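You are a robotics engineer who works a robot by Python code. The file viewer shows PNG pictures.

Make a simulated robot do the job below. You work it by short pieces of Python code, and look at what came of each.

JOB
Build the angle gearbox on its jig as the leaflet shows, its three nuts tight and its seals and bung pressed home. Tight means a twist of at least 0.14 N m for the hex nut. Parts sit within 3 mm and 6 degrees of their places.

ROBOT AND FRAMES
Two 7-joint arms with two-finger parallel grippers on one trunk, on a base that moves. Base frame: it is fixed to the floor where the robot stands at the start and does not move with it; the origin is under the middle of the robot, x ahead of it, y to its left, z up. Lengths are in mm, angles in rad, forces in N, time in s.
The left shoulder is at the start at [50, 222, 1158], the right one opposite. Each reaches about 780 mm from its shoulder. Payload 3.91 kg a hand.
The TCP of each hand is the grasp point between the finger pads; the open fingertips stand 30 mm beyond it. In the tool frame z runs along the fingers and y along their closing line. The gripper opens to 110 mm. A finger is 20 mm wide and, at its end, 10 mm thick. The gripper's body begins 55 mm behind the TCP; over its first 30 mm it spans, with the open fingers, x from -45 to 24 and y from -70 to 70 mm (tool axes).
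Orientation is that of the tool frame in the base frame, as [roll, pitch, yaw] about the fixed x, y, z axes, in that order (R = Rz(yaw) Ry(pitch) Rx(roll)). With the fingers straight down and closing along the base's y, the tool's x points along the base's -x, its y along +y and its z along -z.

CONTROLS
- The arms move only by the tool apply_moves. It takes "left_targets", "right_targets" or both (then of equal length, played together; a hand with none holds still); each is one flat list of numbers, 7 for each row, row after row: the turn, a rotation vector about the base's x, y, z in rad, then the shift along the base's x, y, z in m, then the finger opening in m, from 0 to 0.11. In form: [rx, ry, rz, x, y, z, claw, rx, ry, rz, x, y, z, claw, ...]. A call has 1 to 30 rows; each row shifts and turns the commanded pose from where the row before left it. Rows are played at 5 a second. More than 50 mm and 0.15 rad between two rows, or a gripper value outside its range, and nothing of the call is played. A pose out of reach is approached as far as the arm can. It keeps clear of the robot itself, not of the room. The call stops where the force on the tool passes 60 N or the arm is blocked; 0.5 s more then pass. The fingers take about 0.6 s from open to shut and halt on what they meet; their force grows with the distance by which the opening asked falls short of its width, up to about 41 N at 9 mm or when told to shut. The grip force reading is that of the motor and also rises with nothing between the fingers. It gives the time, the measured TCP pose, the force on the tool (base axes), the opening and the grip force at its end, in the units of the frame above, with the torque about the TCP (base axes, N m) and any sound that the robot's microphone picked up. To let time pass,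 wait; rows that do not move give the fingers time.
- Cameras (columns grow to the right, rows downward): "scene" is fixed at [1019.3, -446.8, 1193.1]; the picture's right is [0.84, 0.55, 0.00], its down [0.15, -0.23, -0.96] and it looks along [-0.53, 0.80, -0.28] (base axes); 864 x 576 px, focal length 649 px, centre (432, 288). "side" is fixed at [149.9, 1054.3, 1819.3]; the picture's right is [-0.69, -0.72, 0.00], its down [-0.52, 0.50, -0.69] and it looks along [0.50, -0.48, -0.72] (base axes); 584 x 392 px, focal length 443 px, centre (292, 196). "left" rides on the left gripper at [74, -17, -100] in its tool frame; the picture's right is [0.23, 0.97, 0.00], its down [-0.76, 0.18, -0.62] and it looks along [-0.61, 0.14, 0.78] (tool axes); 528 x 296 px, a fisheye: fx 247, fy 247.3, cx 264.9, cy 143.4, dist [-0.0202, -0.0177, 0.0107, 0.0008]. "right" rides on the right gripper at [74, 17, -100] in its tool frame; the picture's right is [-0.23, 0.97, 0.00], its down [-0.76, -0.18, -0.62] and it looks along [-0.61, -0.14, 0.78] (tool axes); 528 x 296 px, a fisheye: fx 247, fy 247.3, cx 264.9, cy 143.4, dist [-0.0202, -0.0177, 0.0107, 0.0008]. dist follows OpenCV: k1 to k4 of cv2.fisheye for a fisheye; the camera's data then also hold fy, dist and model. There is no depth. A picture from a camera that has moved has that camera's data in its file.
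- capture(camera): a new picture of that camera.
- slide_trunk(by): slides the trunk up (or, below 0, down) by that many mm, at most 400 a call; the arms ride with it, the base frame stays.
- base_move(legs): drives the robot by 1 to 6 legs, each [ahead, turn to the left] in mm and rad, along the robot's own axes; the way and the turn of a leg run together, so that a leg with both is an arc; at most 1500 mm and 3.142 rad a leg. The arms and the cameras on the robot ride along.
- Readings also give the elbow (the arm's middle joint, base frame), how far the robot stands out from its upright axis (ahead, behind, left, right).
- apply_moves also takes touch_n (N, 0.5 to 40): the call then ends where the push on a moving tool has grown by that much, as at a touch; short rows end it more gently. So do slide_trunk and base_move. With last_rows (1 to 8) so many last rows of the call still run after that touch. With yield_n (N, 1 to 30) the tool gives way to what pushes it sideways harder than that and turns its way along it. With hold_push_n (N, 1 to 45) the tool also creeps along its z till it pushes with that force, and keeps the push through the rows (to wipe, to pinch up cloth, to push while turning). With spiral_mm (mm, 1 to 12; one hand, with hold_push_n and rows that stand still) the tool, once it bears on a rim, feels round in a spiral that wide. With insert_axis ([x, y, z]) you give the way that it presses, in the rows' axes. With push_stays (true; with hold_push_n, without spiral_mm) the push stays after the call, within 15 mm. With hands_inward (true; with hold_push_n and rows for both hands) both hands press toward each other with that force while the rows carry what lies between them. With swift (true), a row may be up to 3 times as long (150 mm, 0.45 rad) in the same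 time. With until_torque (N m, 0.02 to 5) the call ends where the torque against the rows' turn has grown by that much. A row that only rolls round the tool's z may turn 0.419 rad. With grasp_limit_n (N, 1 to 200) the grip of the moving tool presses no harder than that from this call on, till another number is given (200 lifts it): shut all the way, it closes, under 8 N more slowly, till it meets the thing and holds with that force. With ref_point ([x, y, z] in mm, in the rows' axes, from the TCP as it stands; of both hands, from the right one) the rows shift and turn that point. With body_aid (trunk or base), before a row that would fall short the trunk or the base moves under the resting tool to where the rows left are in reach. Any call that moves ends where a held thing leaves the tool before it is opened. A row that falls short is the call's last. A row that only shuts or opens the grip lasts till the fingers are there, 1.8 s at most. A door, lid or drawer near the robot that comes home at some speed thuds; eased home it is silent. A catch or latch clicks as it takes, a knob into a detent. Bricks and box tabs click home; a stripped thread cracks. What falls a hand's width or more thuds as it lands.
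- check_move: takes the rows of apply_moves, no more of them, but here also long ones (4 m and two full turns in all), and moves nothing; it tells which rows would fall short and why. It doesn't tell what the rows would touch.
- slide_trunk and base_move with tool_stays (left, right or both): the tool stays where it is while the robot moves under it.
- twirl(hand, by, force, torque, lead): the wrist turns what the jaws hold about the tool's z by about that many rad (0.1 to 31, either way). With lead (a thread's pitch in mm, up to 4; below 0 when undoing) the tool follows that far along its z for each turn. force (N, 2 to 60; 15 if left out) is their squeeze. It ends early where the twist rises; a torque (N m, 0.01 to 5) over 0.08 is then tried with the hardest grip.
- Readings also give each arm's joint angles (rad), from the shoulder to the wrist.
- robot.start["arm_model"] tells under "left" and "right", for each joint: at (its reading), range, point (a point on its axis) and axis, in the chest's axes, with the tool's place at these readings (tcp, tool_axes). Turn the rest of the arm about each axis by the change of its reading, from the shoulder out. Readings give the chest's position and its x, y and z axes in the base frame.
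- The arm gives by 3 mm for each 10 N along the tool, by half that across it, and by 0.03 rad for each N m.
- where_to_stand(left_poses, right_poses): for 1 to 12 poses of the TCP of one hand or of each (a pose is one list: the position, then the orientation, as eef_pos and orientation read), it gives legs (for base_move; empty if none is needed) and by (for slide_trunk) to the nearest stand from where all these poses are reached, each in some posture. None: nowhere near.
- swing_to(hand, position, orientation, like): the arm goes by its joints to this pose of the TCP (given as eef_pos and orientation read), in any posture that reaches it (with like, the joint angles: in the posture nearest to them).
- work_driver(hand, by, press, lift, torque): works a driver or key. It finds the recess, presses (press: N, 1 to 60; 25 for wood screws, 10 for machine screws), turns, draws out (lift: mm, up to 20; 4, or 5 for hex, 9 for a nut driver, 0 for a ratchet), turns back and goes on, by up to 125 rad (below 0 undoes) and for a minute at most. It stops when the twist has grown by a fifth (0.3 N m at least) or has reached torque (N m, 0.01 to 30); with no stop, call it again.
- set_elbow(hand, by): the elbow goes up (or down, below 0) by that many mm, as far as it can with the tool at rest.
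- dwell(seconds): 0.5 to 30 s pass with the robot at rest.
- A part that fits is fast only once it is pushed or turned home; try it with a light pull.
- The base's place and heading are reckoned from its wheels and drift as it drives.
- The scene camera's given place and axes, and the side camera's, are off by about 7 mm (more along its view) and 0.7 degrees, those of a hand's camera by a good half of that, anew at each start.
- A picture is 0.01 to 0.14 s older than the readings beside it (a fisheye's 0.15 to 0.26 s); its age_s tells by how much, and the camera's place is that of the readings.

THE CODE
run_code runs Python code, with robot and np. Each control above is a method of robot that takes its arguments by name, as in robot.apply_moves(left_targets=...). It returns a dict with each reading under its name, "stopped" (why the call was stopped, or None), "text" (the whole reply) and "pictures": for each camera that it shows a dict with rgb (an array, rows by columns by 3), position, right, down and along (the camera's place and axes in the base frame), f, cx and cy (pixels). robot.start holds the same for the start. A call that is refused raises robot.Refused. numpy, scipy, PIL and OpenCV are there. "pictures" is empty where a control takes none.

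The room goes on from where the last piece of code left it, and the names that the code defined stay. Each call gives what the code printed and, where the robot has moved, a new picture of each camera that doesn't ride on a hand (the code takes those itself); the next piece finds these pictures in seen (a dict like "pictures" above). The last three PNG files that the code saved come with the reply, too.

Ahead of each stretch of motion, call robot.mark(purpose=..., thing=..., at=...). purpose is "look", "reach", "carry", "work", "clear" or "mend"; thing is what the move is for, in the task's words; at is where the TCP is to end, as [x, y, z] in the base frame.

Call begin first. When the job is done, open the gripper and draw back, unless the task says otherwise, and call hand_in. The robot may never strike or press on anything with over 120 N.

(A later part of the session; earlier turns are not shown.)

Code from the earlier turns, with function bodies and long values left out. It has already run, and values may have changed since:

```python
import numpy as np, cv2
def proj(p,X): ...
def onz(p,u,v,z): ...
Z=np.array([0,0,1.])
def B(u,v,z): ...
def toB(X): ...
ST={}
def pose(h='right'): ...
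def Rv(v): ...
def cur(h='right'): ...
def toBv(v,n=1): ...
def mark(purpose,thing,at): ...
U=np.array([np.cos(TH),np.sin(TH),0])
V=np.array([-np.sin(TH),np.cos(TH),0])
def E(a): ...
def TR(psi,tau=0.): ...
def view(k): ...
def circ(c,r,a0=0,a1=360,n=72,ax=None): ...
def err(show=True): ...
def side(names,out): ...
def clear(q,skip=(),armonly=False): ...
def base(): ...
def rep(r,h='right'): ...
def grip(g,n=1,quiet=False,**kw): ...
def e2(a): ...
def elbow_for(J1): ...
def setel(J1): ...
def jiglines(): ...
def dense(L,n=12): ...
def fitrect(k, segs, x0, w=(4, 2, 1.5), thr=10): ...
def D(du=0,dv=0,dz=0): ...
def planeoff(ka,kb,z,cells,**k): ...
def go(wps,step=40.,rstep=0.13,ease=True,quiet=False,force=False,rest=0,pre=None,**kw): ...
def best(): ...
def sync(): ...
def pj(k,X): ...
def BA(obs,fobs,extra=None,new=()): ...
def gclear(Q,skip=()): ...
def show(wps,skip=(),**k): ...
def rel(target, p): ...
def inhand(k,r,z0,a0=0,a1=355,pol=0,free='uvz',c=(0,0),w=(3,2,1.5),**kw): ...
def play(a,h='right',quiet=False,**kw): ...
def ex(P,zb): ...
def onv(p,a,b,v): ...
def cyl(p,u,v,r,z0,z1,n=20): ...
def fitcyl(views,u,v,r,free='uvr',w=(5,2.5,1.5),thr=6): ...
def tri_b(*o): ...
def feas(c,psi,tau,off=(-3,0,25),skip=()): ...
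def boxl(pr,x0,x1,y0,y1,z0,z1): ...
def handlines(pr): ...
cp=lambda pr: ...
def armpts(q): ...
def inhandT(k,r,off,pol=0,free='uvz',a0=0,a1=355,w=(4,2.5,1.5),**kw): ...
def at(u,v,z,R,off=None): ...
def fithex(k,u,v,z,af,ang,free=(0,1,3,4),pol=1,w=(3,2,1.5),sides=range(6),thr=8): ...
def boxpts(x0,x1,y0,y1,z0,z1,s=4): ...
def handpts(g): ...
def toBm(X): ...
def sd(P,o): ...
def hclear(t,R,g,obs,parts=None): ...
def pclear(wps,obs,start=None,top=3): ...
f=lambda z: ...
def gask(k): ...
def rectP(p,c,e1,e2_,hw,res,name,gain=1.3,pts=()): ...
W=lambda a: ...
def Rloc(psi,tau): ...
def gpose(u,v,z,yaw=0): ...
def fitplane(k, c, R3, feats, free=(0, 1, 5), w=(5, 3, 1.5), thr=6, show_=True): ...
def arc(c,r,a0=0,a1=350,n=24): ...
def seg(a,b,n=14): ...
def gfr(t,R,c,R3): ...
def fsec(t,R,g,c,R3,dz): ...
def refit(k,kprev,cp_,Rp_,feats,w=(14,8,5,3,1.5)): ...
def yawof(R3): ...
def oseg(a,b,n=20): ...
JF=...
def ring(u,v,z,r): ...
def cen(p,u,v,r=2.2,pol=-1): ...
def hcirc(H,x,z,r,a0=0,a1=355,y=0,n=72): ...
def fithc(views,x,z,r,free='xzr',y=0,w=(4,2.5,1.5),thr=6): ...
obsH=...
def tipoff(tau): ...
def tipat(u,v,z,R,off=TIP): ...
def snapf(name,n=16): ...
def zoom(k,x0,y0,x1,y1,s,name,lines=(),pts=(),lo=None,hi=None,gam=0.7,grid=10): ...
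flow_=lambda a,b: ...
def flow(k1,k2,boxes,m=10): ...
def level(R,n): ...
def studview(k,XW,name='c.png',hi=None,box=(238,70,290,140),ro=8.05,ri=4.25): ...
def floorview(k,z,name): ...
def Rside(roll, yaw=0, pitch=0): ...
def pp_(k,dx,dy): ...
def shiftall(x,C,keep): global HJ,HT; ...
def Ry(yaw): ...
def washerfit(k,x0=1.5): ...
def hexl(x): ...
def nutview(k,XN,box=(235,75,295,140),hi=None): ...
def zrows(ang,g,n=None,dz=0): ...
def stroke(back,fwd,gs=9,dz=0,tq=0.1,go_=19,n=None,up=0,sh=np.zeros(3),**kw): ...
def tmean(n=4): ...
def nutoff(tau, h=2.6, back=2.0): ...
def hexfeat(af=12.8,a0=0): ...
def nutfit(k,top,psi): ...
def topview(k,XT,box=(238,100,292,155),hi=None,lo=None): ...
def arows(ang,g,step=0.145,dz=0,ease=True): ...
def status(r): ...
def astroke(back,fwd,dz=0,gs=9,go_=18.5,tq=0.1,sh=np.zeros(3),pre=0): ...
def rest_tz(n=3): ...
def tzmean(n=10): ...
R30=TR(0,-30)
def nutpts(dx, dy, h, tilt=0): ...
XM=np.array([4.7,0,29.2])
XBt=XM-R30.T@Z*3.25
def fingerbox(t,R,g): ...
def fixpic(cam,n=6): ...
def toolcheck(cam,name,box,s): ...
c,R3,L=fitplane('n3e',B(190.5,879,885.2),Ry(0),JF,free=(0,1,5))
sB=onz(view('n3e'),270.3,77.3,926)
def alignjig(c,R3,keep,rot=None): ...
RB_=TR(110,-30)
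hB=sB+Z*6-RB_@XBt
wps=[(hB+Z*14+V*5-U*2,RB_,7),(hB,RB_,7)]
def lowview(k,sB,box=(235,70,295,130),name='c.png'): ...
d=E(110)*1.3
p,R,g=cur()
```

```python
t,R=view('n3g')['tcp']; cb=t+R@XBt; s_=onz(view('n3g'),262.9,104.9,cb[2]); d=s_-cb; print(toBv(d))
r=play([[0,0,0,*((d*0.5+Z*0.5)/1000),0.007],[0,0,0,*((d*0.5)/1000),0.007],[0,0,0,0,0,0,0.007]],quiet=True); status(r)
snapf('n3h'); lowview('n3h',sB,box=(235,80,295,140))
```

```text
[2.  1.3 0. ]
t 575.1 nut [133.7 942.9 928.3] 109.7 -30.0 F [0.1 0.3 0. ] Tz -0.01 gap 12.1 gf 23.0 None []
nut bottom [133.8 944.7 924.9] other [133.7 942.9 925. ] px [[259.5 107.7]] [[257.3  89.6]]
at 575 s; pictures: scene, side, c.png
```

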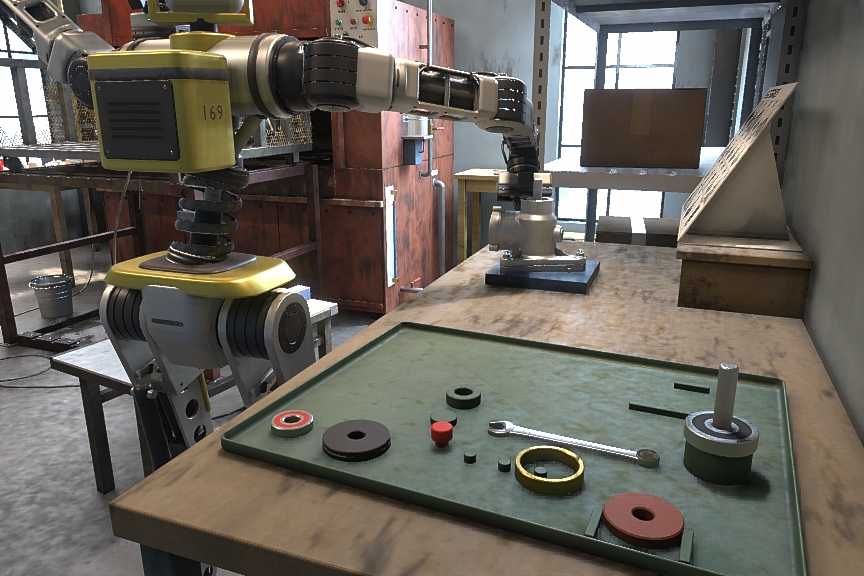

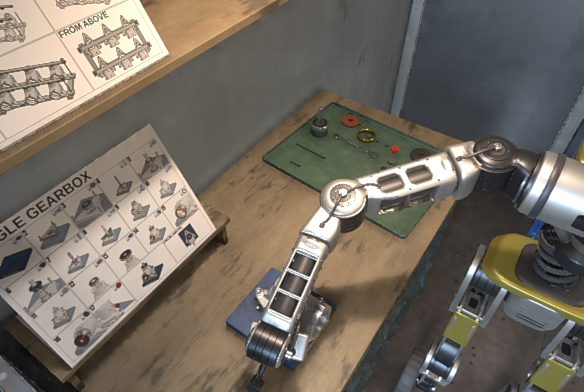

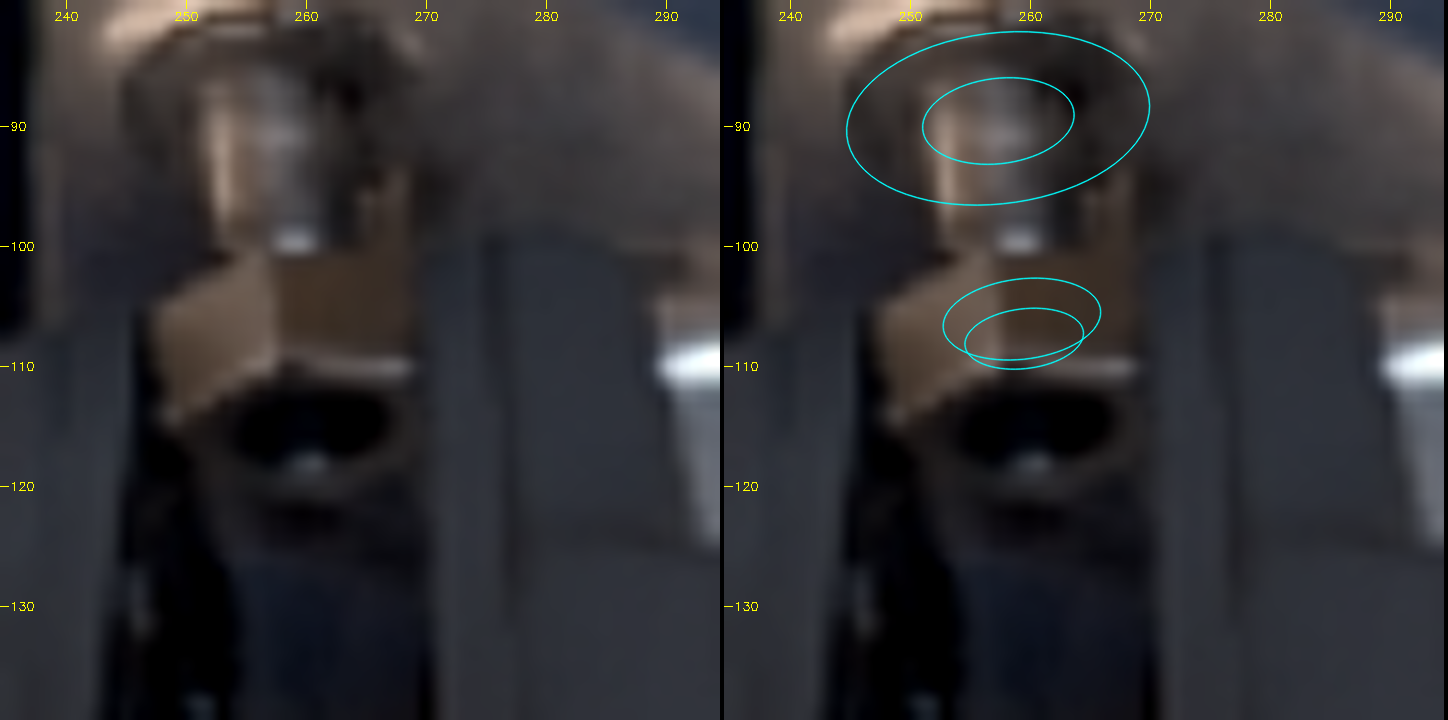

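```python
p,R,g=cur()
r=go([(p-Z*10,R,7)],step=1.0,ease=False,touch_n=3); status(r); snapf('n3i'); lowview('n3i',sB,box=(235,80,295,140))
```

```text
t 576.2 tcp [129.7 954.6 956.2] F [-1.3  0.4 -0.4] T [ 0.02 -0.    0.02] gap 12.1 gf 22.6 q [ 1.37  0.82 -1.64  0.95 -1.65  1.83 -0.18] stopped in row 3 (right hand): the force on the tool changed by as much as was asked; the commanded pose now lies on the row's line, as far along as the tool got
t 576.2 nut [133.2 944.7 928.5] 109.7 -29.9 F [-1.3  0.4 -0.4] Tz 0.03 gap 12.1 gf 22.6 stopped in row 3 (right hand): the force on the tool changed by as much as was asked; the commanded pose now lies on the row's line, as far along as the tool got []
nut bottom [133.3 944.1 926.1] other [133.2 944.7 925.3] px [[259.3 106. ]] [[257.1  88.1]]
at 576 s; pictures: scene, side, c.png
```

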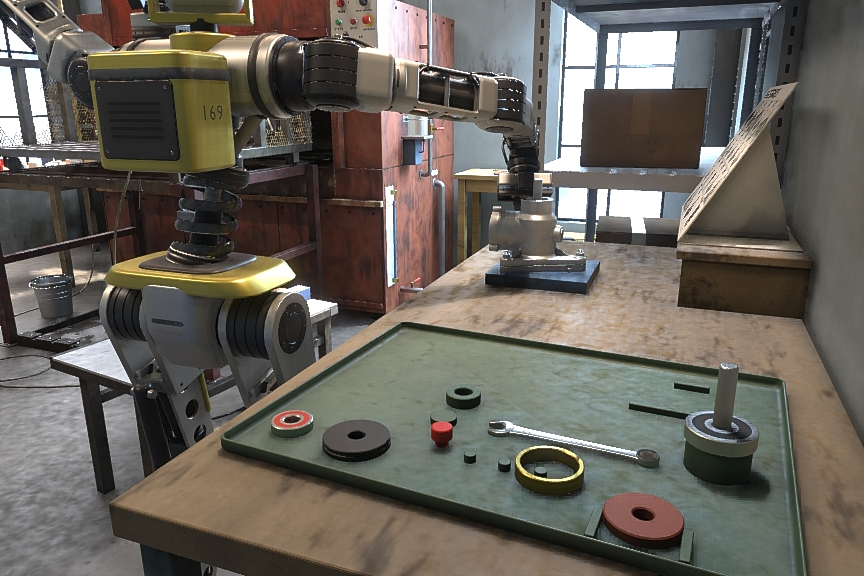

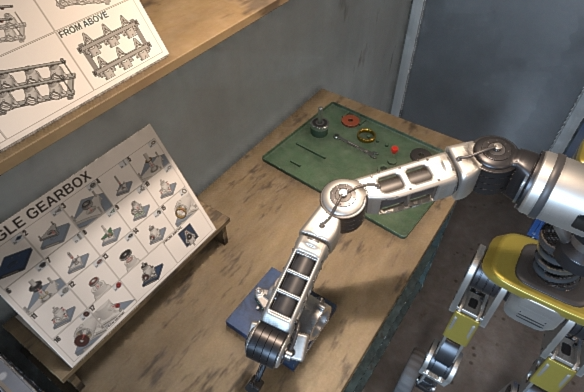

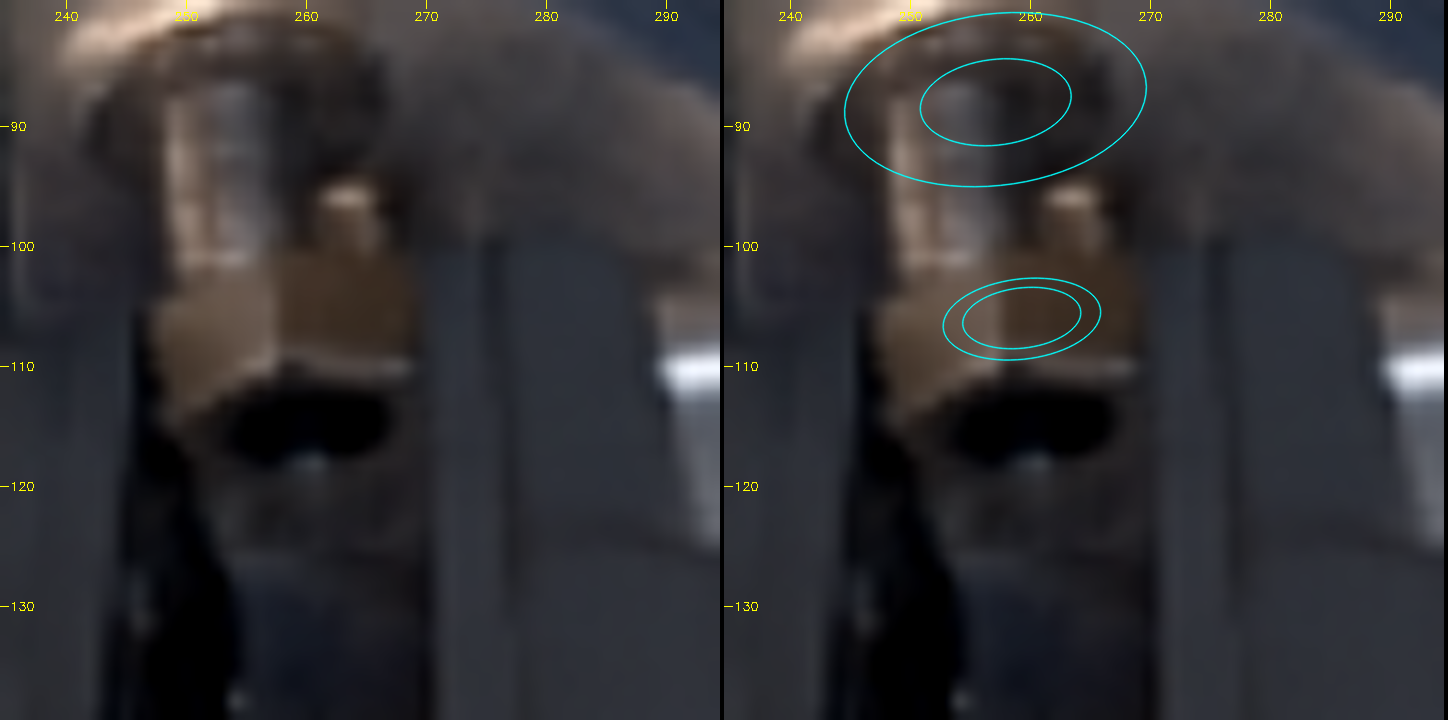

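```python
t,R=view('n3i')['tcp']; cb=t+R@XBt; s_=onz(view('n3i'),255.3,106.2,cb[2]); d=s_-cb; print(toBv(d))
rows=[[0,0,0,*((d*0.25-Z*0.3)/1000),0.007]]*4+[[0,0,0,0,0,0,0.007]]
r=play(rows,quiet=True); status(r)
snapf('n3j'); lowview('n3j',sB,box=(235,80,295,140))
```

```text
[-2.5  0.   0. ]
t 577.4 nut [130.6 943.7 926.3] 109.8 -29.9 F [2.  1.2 0. ] Tz -0.02 gap 12.1 gf 22.6 None []
nut bottom [131.6 942.4 924.6] other [130.6 943.7 923.1] px [[259.5 108.1]] [[257.3  90. ]]
at 577 s; pictures: scene, side, c.png
```

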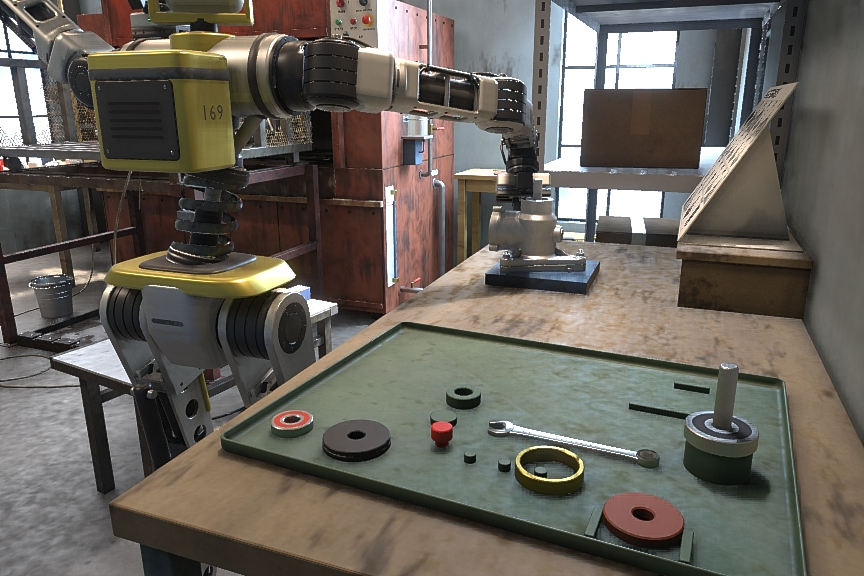

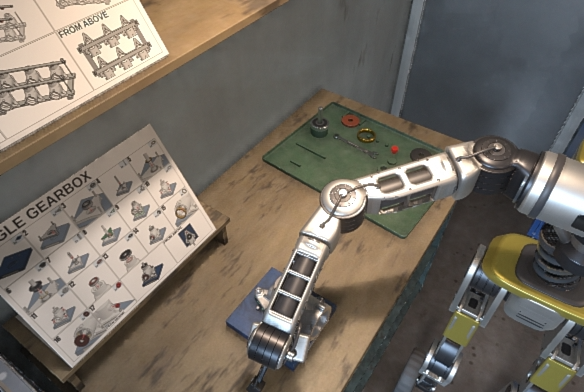

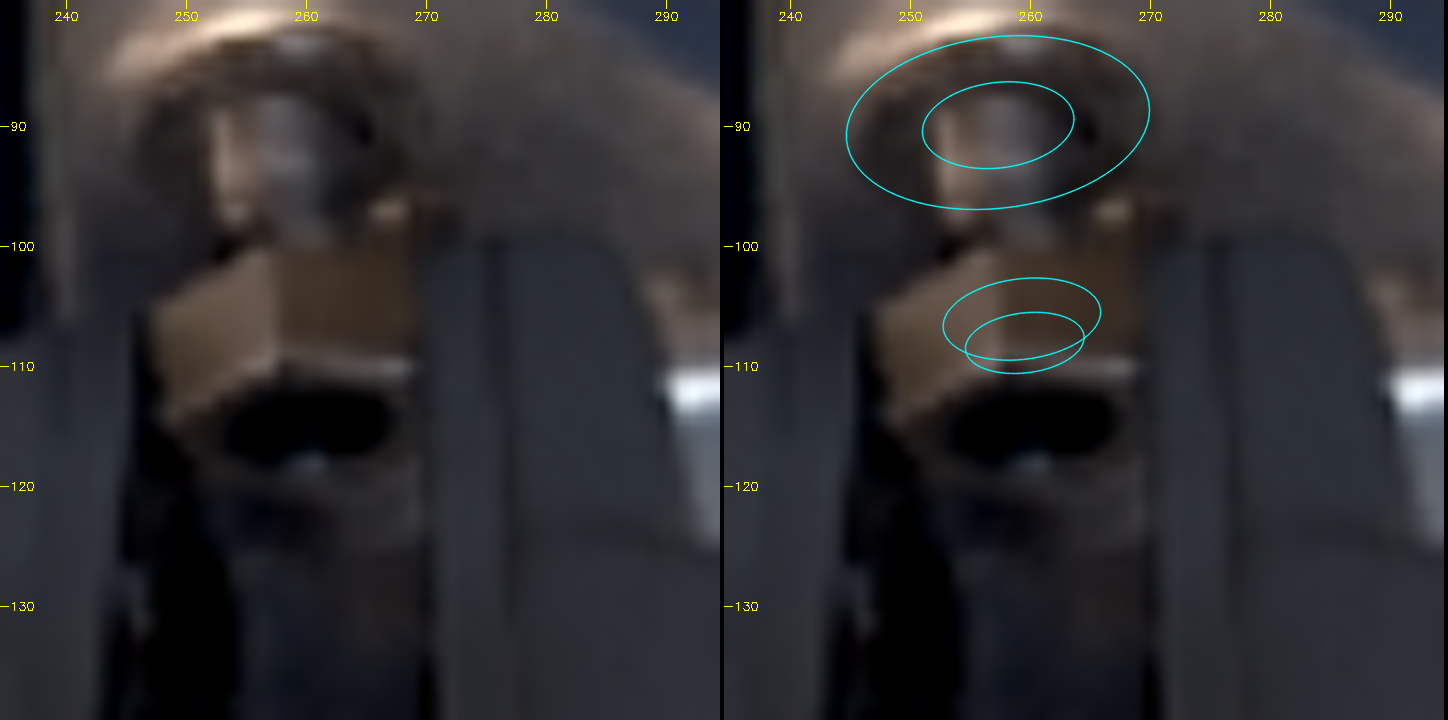

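```python
p,R,g=cur()
r=go([(p-Z*10+U*0.3+V*0.2,R,7)],step=1.2,ease=False,touch_n=5,quiet=True); status(r); snapf('n3k'); lowview('n3k',sB,box=(235,80,295,140))
```

```text
t 579.8 nut [131.6 945.4 920.9] 109.9 -30.0 F [ 1.2  0.7 -0.5] Tz -0.01 gap 12.1 gf 22.8 stopped in row 9 (right hand): the force on the tool changed by as much as was asked; the commanded pose now lies on the row's line, as far along as the tool got []
nut bottom [131.6 943.6 917.5] other [131.6 945.4 917.6] px [[260.8 118.4]] [[258.5  99.3]]
at 580 s; pictures: scene, side, c.png
```

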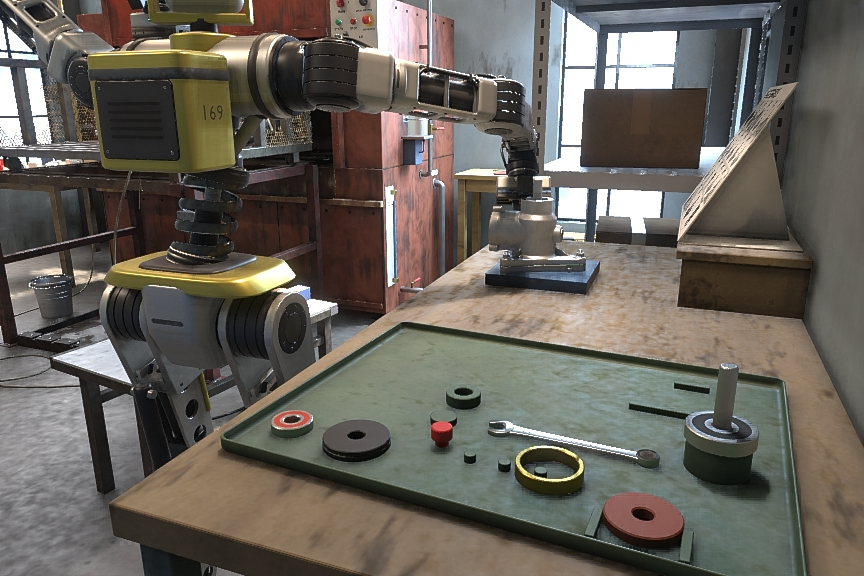

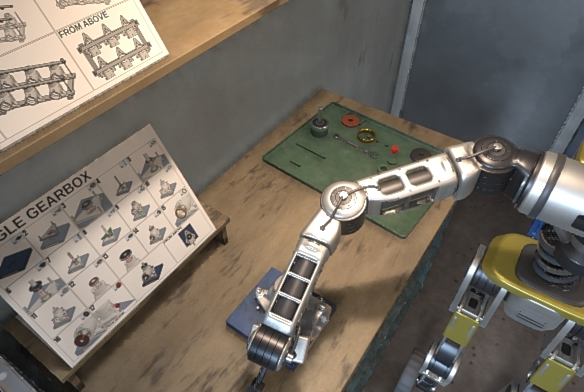

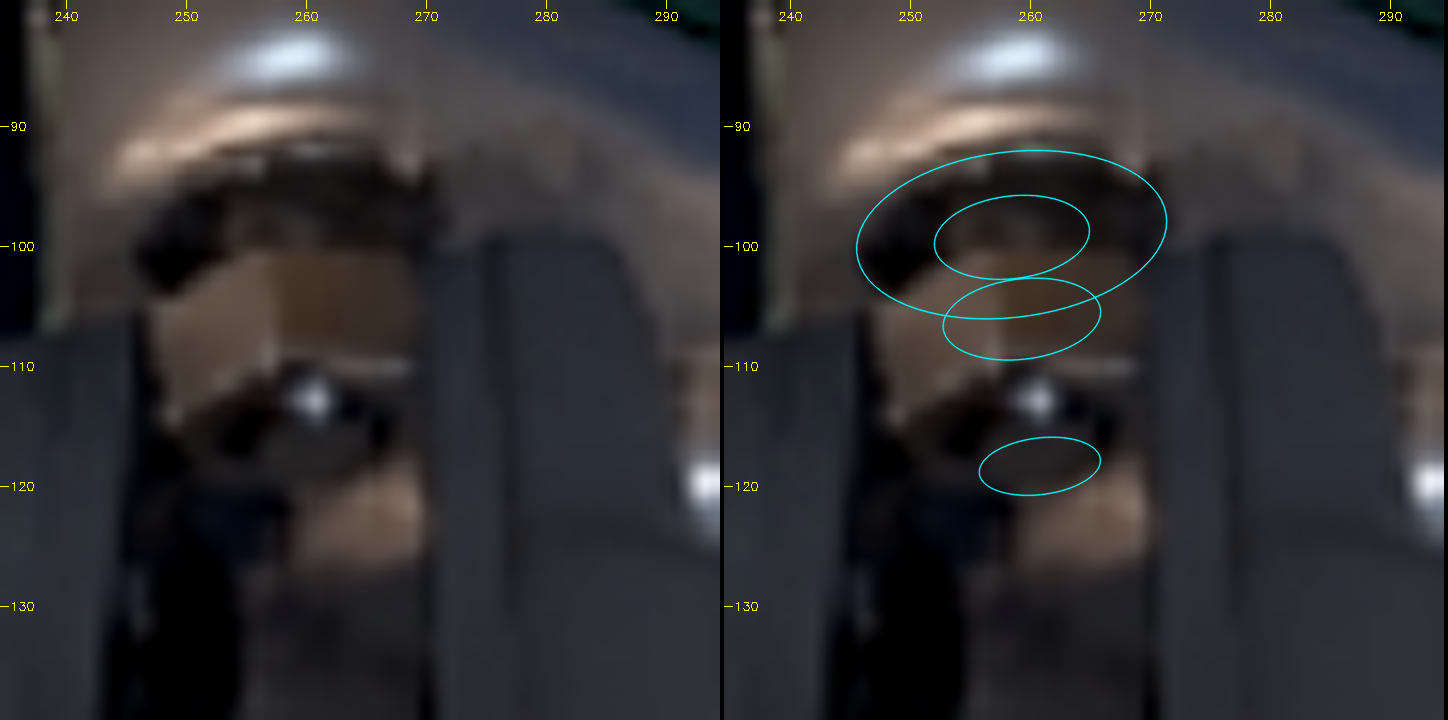

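```python
mark('work','nut on the left stud',pose()[0])
p,R,g=cur(); c0=p+R@XM
chk_=[(c0-TR(ps,-30)@XM,TR(ps,-30),7) for ps in(95,80,65,50,80,110,145)]; show(chk_)
r=play([[0,0,0,0,0,-0.0018,0.007]]+arows(-60,7,step=0.11,dz=-0.3),quiet=True,ref_point=list(pose()[1]@XM),until_torque=0.15); status(r); print(np.round(ST['right_joint angles'],2),toB(ST['right_elbow']))
snapf('n3l'); lowview('n3l',sB,box=(235,80,295,140))
```

```text
rows 21 worst 0.2 arm clear (40, 'jshaft') qend [ 1.4   0.9  -1.73  1.3  -1.85  1.73 -0.5 ] margin [1.56 1.17 0.84 0.62 1.01 0.15 2.49] maxwd 568 elbow z 1177
   hand clear (-8, 'jig')
t 582.5 nut [131.5 943.8 919.1] 50.1 -29.9 F [1.4 1.9 4.5] Tz -0.02 gap 12.1 gf 23.1 None []
[ 1.27  0.87 -1.45  0.69 -1.34  1.8   0.55] [ 134.7  752.3 1176. ]
nut bottom [130.7 943.3 918.9] other [131.5 943.8 915.9] px [[260.6 116.4]] [[258.2  97.5]]
at 582 s; pictures: scene, side, c.png
```

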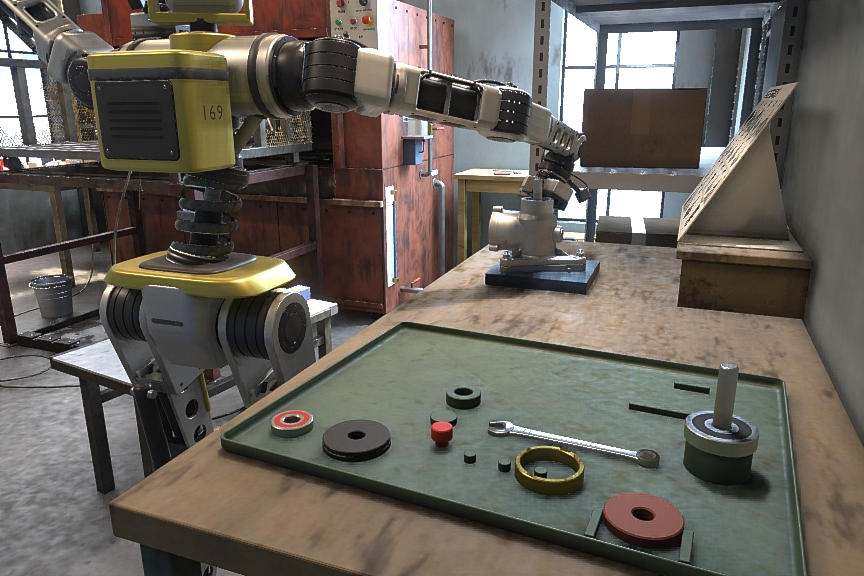

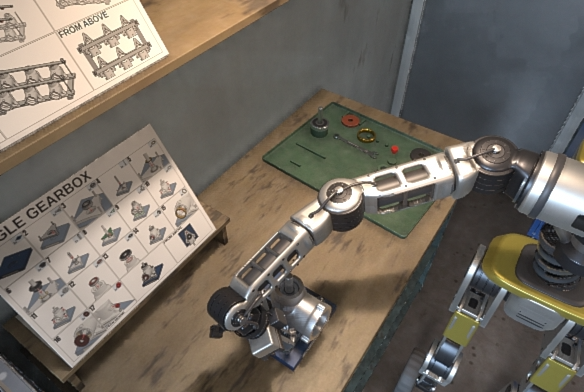

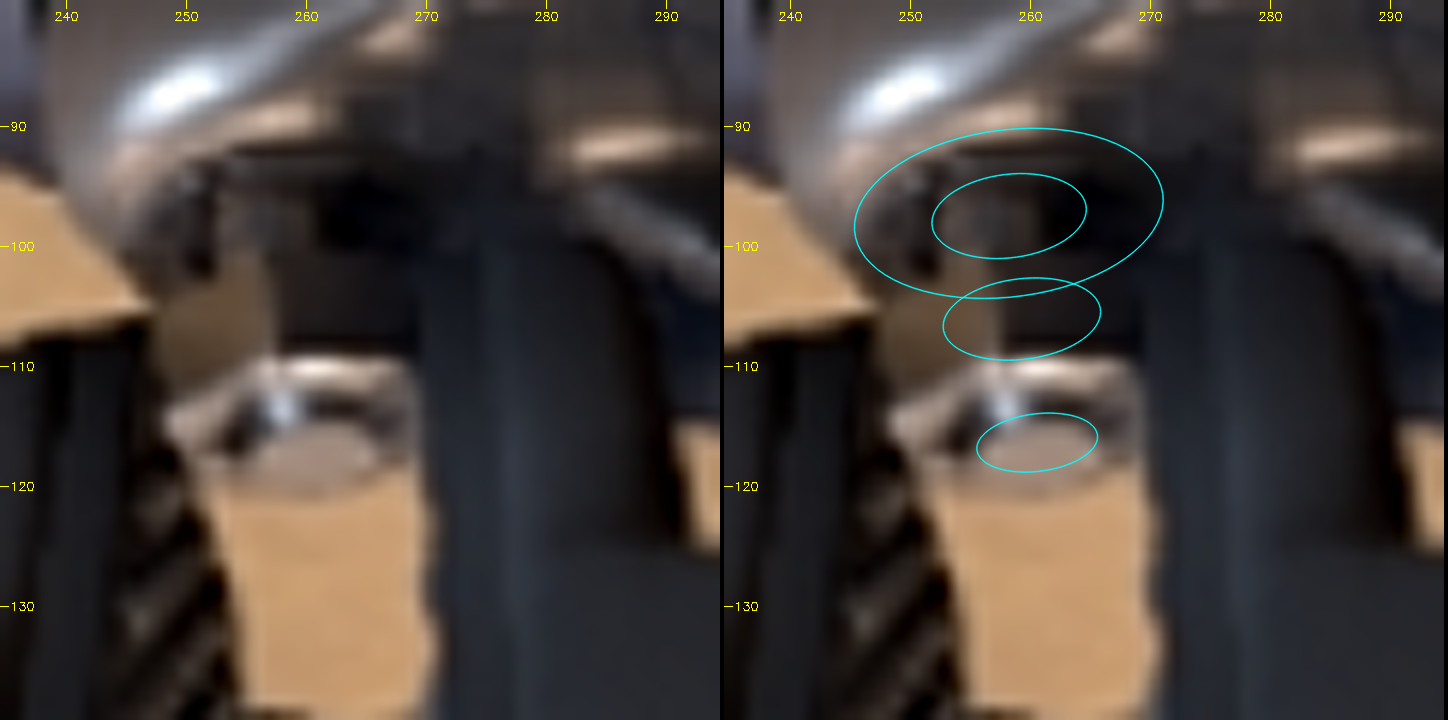

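```python
R=pose()[1]
r=play(arows(-2,7),quiet=True,ref_point=list(R@XM))
R=pose()[1]; XM=XM+R30.T@U*2.1; XT=XM+R30.T@Z*3.25; XBt=XM-R30.T@Z*3.25; print(XM)
r=astroke(95,95,sh=-E(48)*2.1)
for i in range(2):
    if r['stopped'] or np.linalg.norm(ST['right_wrist_force'])>8 or not 11.5<ST['right_finger_gap']<14.6: break
    r=astroke(95,95)
snapf('n3m'); lowview('n3m',sB,box=(235,80,295,140))
```

```text
[ 6.51840811  0.03448579 28.15014159]
t 589.4 nut [131.2 943.4 919.1] 47.7 -30.2 F [-1.5  3.9  1.1] Tz 0.0 gap 13.9 gf 22.1 None []
    q [ 1.24  0.88 -1.4   0.72 -1.35  1.8   0.59] el [ 141.  747. 1172.] chest 1236.5
t 596.1 nut [131.  943.2 919.2] 47.9 -30.3 F [ 0.1 -0.7  0.8] Tz 0.03 gap 12.7 gf 13.2 None []
    q [ 1.24  0.88 -1.41  0.71 -1.35  1.79  0.59] el [ 137.  746. 1177.] chest 1239.0
t 602.9 nut [129.9 943.9 918.1] 47.8 -30.3 F [ 0.  -2.   0.5] Tz -0.0 gap 14.0 gf 20.3 None []
    q [ 1.22  0.88 -1.37  0.71 -1.37  1.8   0.59] el [ 137.  747. 1174.] chest 1239.0
nut bottom [129.1 942.5 916. ] other [129.9 943.9 914.9] px [[260.5 119.2]] [[258.   99.7]]
at 603 s; pictures: scene, side, c.png
```

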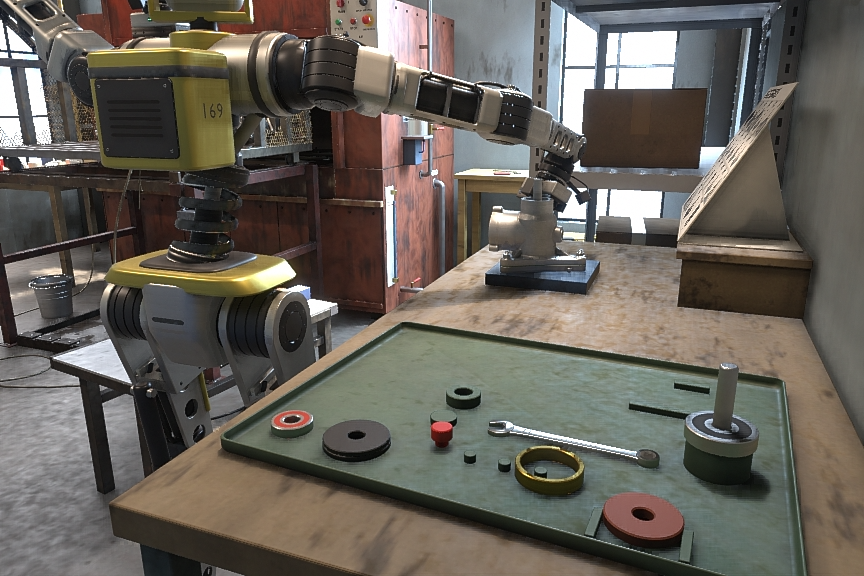

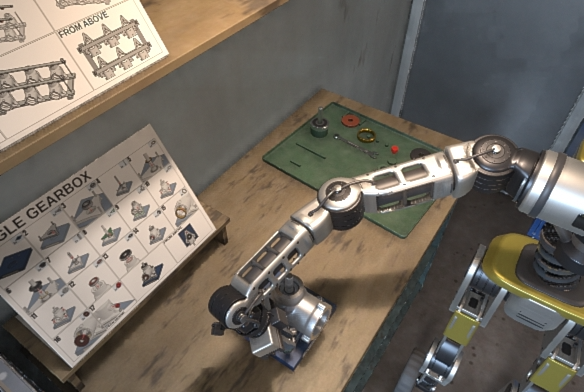

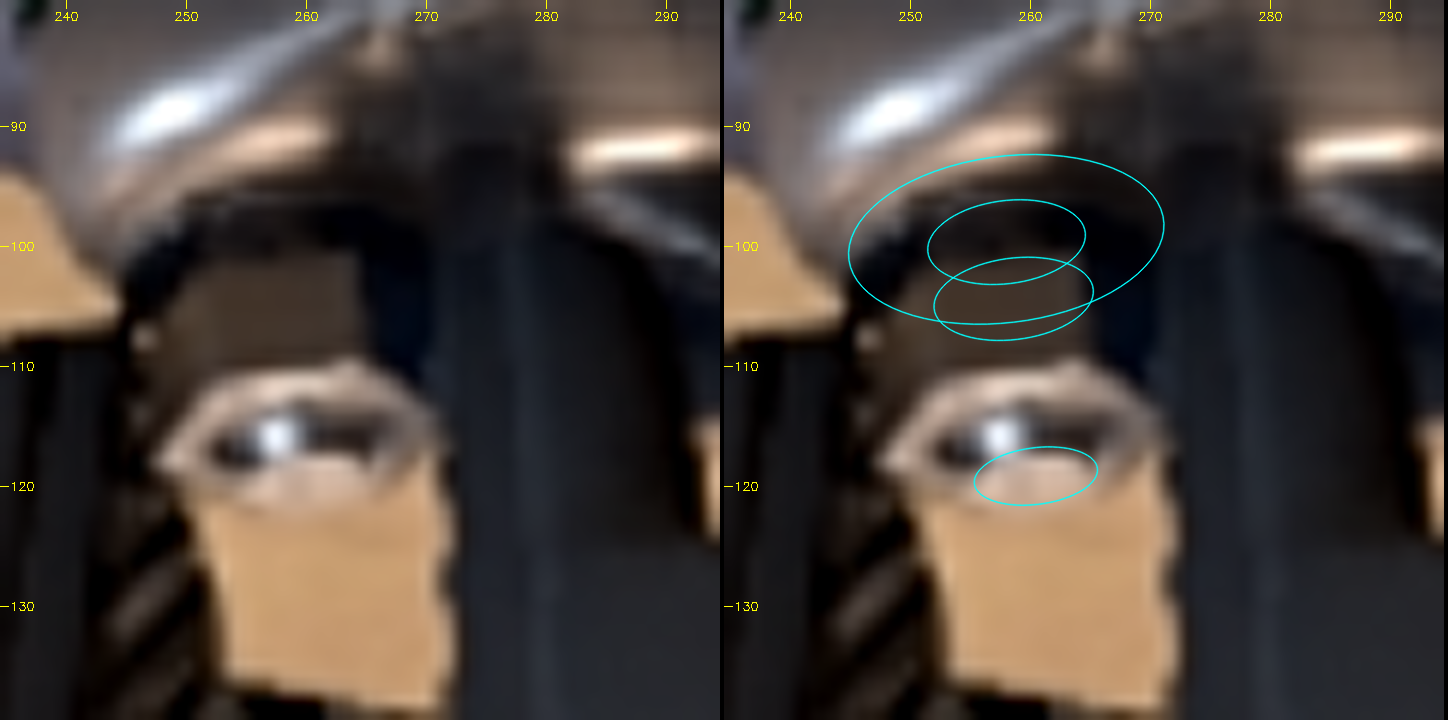

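```python
for i in range(7):
    r=astroke(95,95)
    if r['stopped'] or np.linalg.norm(ST['right_wrist_force'])>8 or not 11.5<ST['right_finger_gap']<14.6 or clear(np.array(ST['right_joint angles']),armonly=True)[0]<22: break
snapf('n3n'); lowview('n3n',sB,box=(235,80,295,140))
```

```text
t 609.7 nut [129.7 942.8 917.1] 47.6 -30.2 F [-1.9 -1.4  0.1] Tz 0.01 gap 12.6 gf 14.1 None []
    q [ 1.26  0.9  -1.44  0.74 -1.32  1.79  0.61] el [ 142.  747. 1173.] chest 1233.0
t 616.5 nut [130.  943.4 919.1] 47.6 -30.7 F [-3.4 -1.7  0. ] Tz 0.03 gap 14.2 gf 20.1 None []
    q [ 1.25  0.88 -1.41  0.7  -1.34  1.8   0.58] el [ 138.  748. 1175.] chest 1236.3
t 623.2 nut [130.2 943.8 918.7] 47.7 -30.1 F [-1.2  1.2 -0.4] Tz 0.03 gap 12.4 gf 13.7 None []
    q [ 1.23  0.88 -1.38  0.72 -1.36  1.8   0.59] el [ 141.  746. 1173.] chest 1236.3
t 629.9 nut [131.1 943.1 918. ] 47.8 -30.1 F [-1.5  2.   0.7] Tz -0.01 gap 13.9 gf 20.2 None []
    q [ 1.24  0.88 -1.4   0.72 -1.35  1.8   0.59] el [ 140.  744. 1175.] chest 1236.1
t 636.6 nut [130.9 942.6 918.4] 48.1 -30.3 F [-2.7 -2.6 -0.3] Tz 0.02 gap 12.4 gf 12.9 None []
    q [ 1.24  0.87 -1.41  0.7  -1.35  1.8   0.58] el [ 134.  746. 1174.] chest 1236.8
t 643.3 nut [131.  942.8 918.3] 48.0 -30.1 F [-0.3  0.  -0.3] Tz -0.03 gap 13.9 gf 20.4 None []
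    q [ 1.26  0.89 -1.44  0.73 -1.33  1.79  0.59] el [ 140.  746. 1174.] chest 1232.9
t 650.0 nut [130.8 942.7 918.2] 47.6 -30.4 F [-3.4  0.1 -0.2] Tz -0.03 gap 12.4 gf 13.2 None []
    q [ 1.24  0.88 -1.4   0.71 -1.35  1.8   0.59] el [ 138.  748. 1168.] chest 1232.9
nut bottom [130.3 942.8 915.3] other [130.8 942.7 915. ] px [[260.5 120.3]] [[258.1 100.7]]
at 650 s; pictures: scene, side, c.png
```

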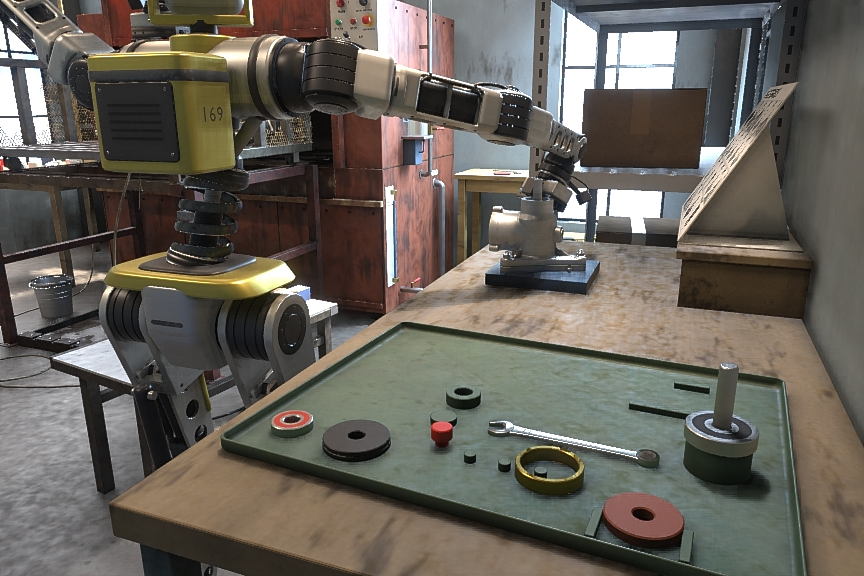

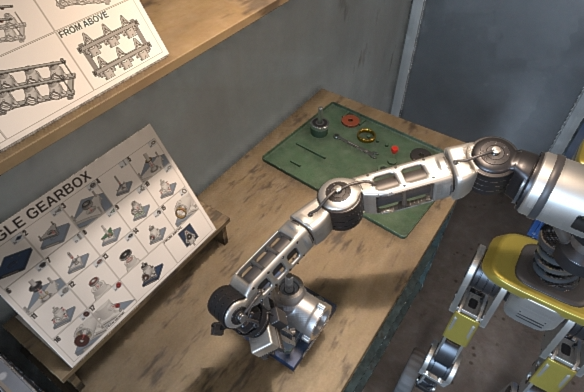

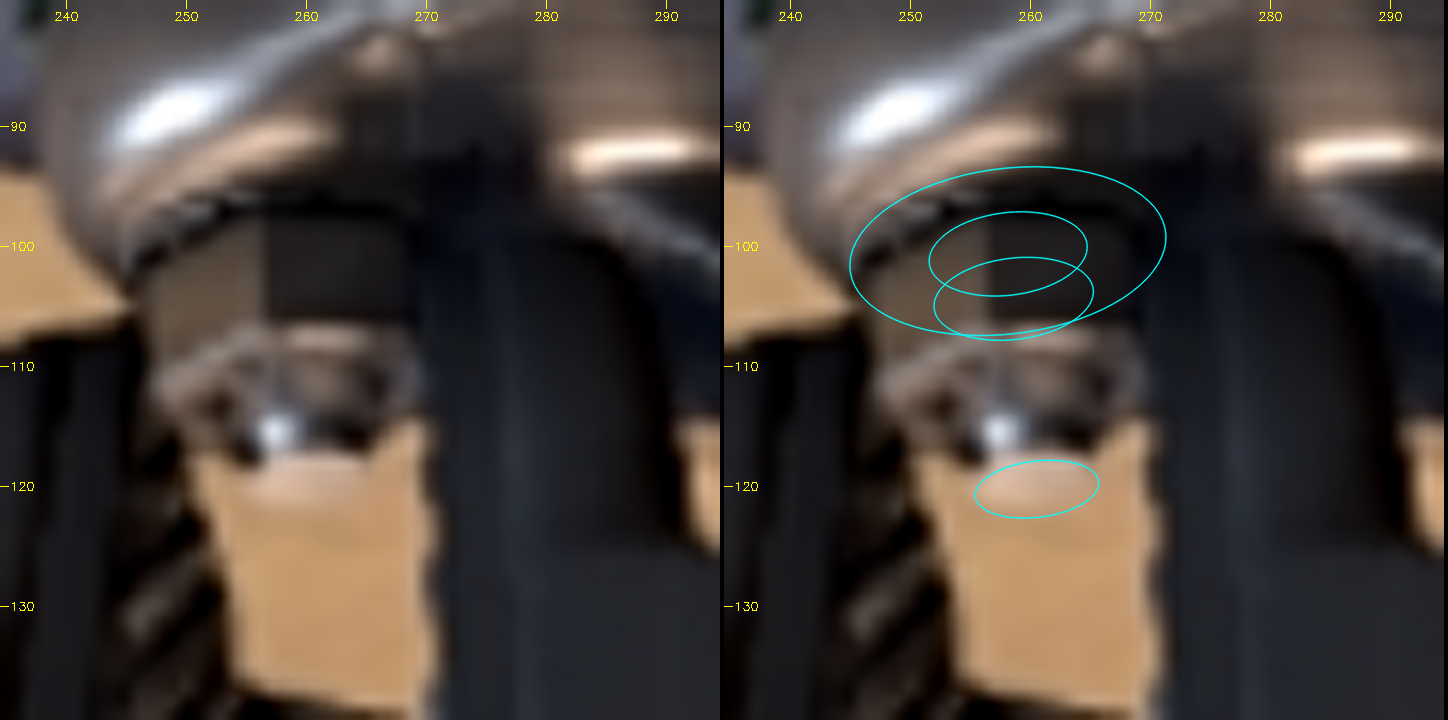

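```python
for i in range(8):
    r=astroke(95,95,dz=-0.5 if i<2 else 0)
    if r['stopped'] or np.linalg.norm(ST['right_wrist_force'])>8 or not 11.5<ST['right_finger_gap']<14.6 or clear(np.array(ST['right_joint angles']),armonly=True)[0]<22: break
snapf('n3o'); lowview('n3o',sB,box=(235,80,295,140))
```

```text
t 656.8 nut [130.8 944.8 918. ] 47.8 -30.4 F [-2.3 -0.9  0.3] Tz -0.01 gap 14.4 gf 20.0 None []
    q [ 1.23  0.88 -1.38  0.7  -1.36  1.8   0.58] el [ 137.  748. 1173.] chest 1236.9
t 663.6 nut [129.6 944.  917.3] 47.4 -29.9 F [-1.   2.5  0.7] Tz -0.01 gap 12.4 gf 13.1 None []
    q [ 1.25  0.9  -1.41  0.74 -1.34  1.79  0.61] el [ 141.  744. 1171.] chest 1234.3
t 670.3 nut [131.7 944.4 918.8] 48.0 -30.1 F [-0.9 -0.3 -0.8] Tz -0.03 gap 14.0 gf 20.4 None []
    q [ 1.24  0.88 -1.4   0.71 -1.36  1.8   0.59] el [ 141.  746. 1174.] chest 1237.5
t 677.3 nut [131.7 944.3 918.3] 47.8 -30.2 F [-0.7  1.6 -0.4] Tz 0.01 gap 12.5 gf 13.7 None []
    q [ 1.22  0.88 -1.36  0.72 -1.38  1.8   0.59] el [ 136.  746. 1170.] chest 1237.4
t 684.0 nut [132.1 944.5 918.5] 47.9 -30.3 F [-2.  -0.7 -0.1] Tz 0.1 gap 12.7 gf 15.0 None []
    q [ 1.23  0.87 -1.38  0.7  -1.37  1.8   0.58] el [ 136.  745. 1172.] chest 1238.8
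t 690.5 nut [129.1 941.2 919.1] 47.7 -30.6 F [-2.9 -3.7  2.2] Tz 0.03 gap 12.1 gf 13.9 None []
    q [ 1.21  0.88 -1.35  0.73 -1.38  1.8   0.6 ] el [ 138.  742. 1172.] chest 1238.4
t 695.2 nut [130.6 945.  918.7] 143.2 -30.2 F [0.1 0.9 0.5] Tz 0.11 gap 13.0 gf 19.4 stopped in row 16 (right hand): the torque grew by the amount asked; the commanded pose is now the measured one []
    q [ 1.33  0.9  -1.63  1.28 -1.9   1.76 -0.49] el [ 144.  748. 1190.] chest 1239.3
nut bottom [131.  944.2 916.1] other [130.6 945.  915.4] px [[260.4 118.9]] [[258.   99.5]]
at 695 s; pictures: scene, side, c.png
```

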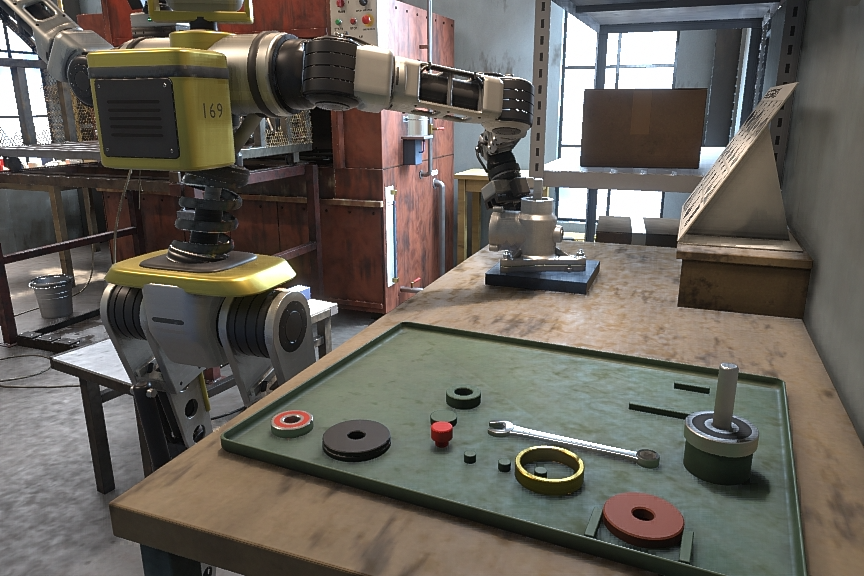

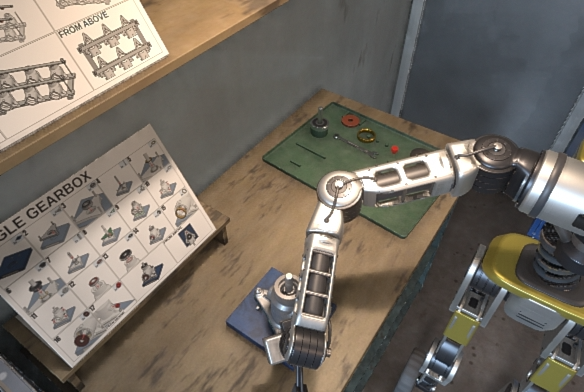

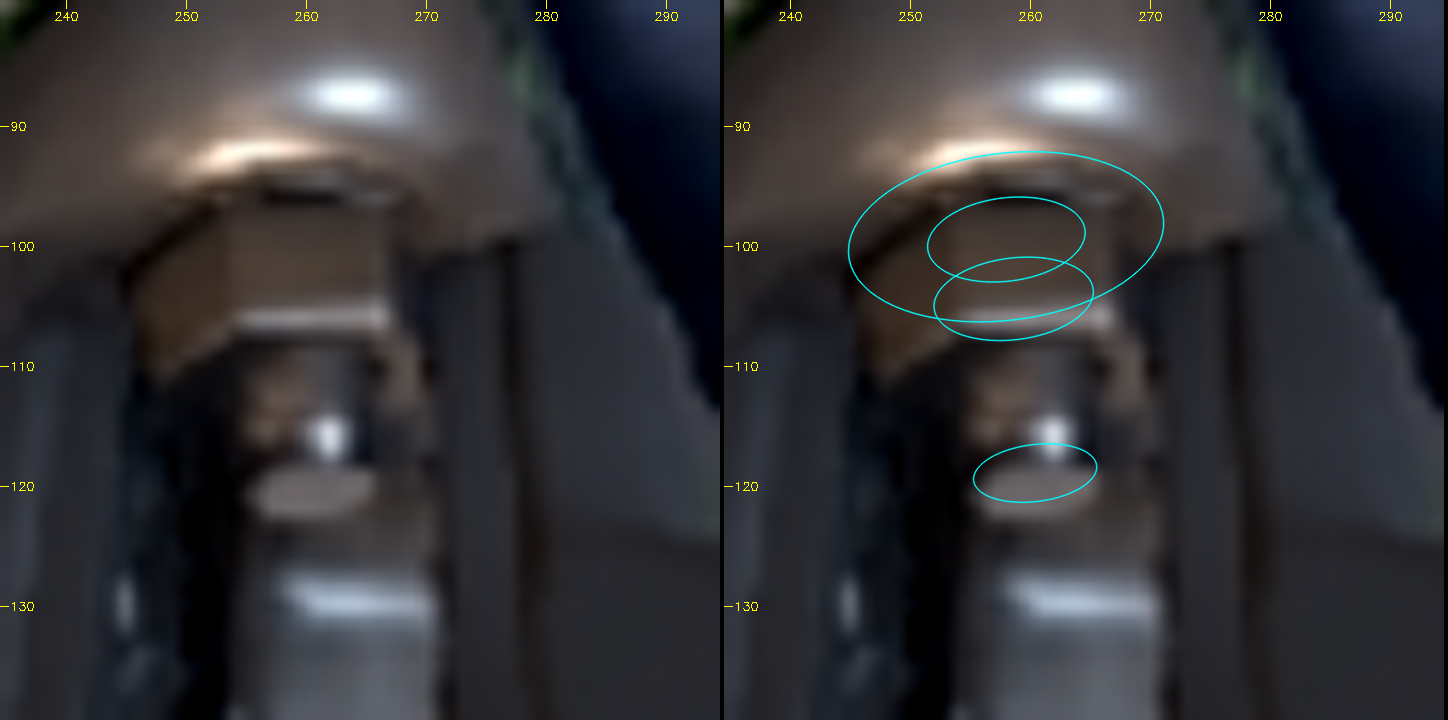

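```python
rows=[[0,0,0,0,0,-0.0010,0.0185]]+arows(-44,18.5)+[[0,0,0,0,0,0,0.0]]
r=play(rows,quiet=True,ref_point=list(pose()[1]@XM)); status(r)
snapf('n3p'); lowview('n3p',sB,box=(235,80,295,140))
if ST['right_finger_gap']<12.7:
    r=play(arows(-51,0,step=0.08,ease=False),quiet=True,ref_point=list(pose()[1]@XM),until_torque=0.24); status(r)
```

```text
t 697.6 nut [131.1 946.  916.5] 99.0 -30.3 F [0.6 0.5 0.8] Tz -0.03 gap 11.9 gf 41.3 None []
nut bottom [128.8 944.6 915.1] other [131.1 946.  913.3] px [[260.7 120.5]] [[258.2 100.9]]
t 699.1 nut [130.9 945.8 916.7] 88.5 -29.9 F [-0.4  0.3  0.2] Tz 0.06 gap 11.9 gf 41.4 stopped in row 4 (right hand): the torque grew by the amount asked; the commanded pose is now the measured one []
at 699 s; pictures: scene, side, c.png
```

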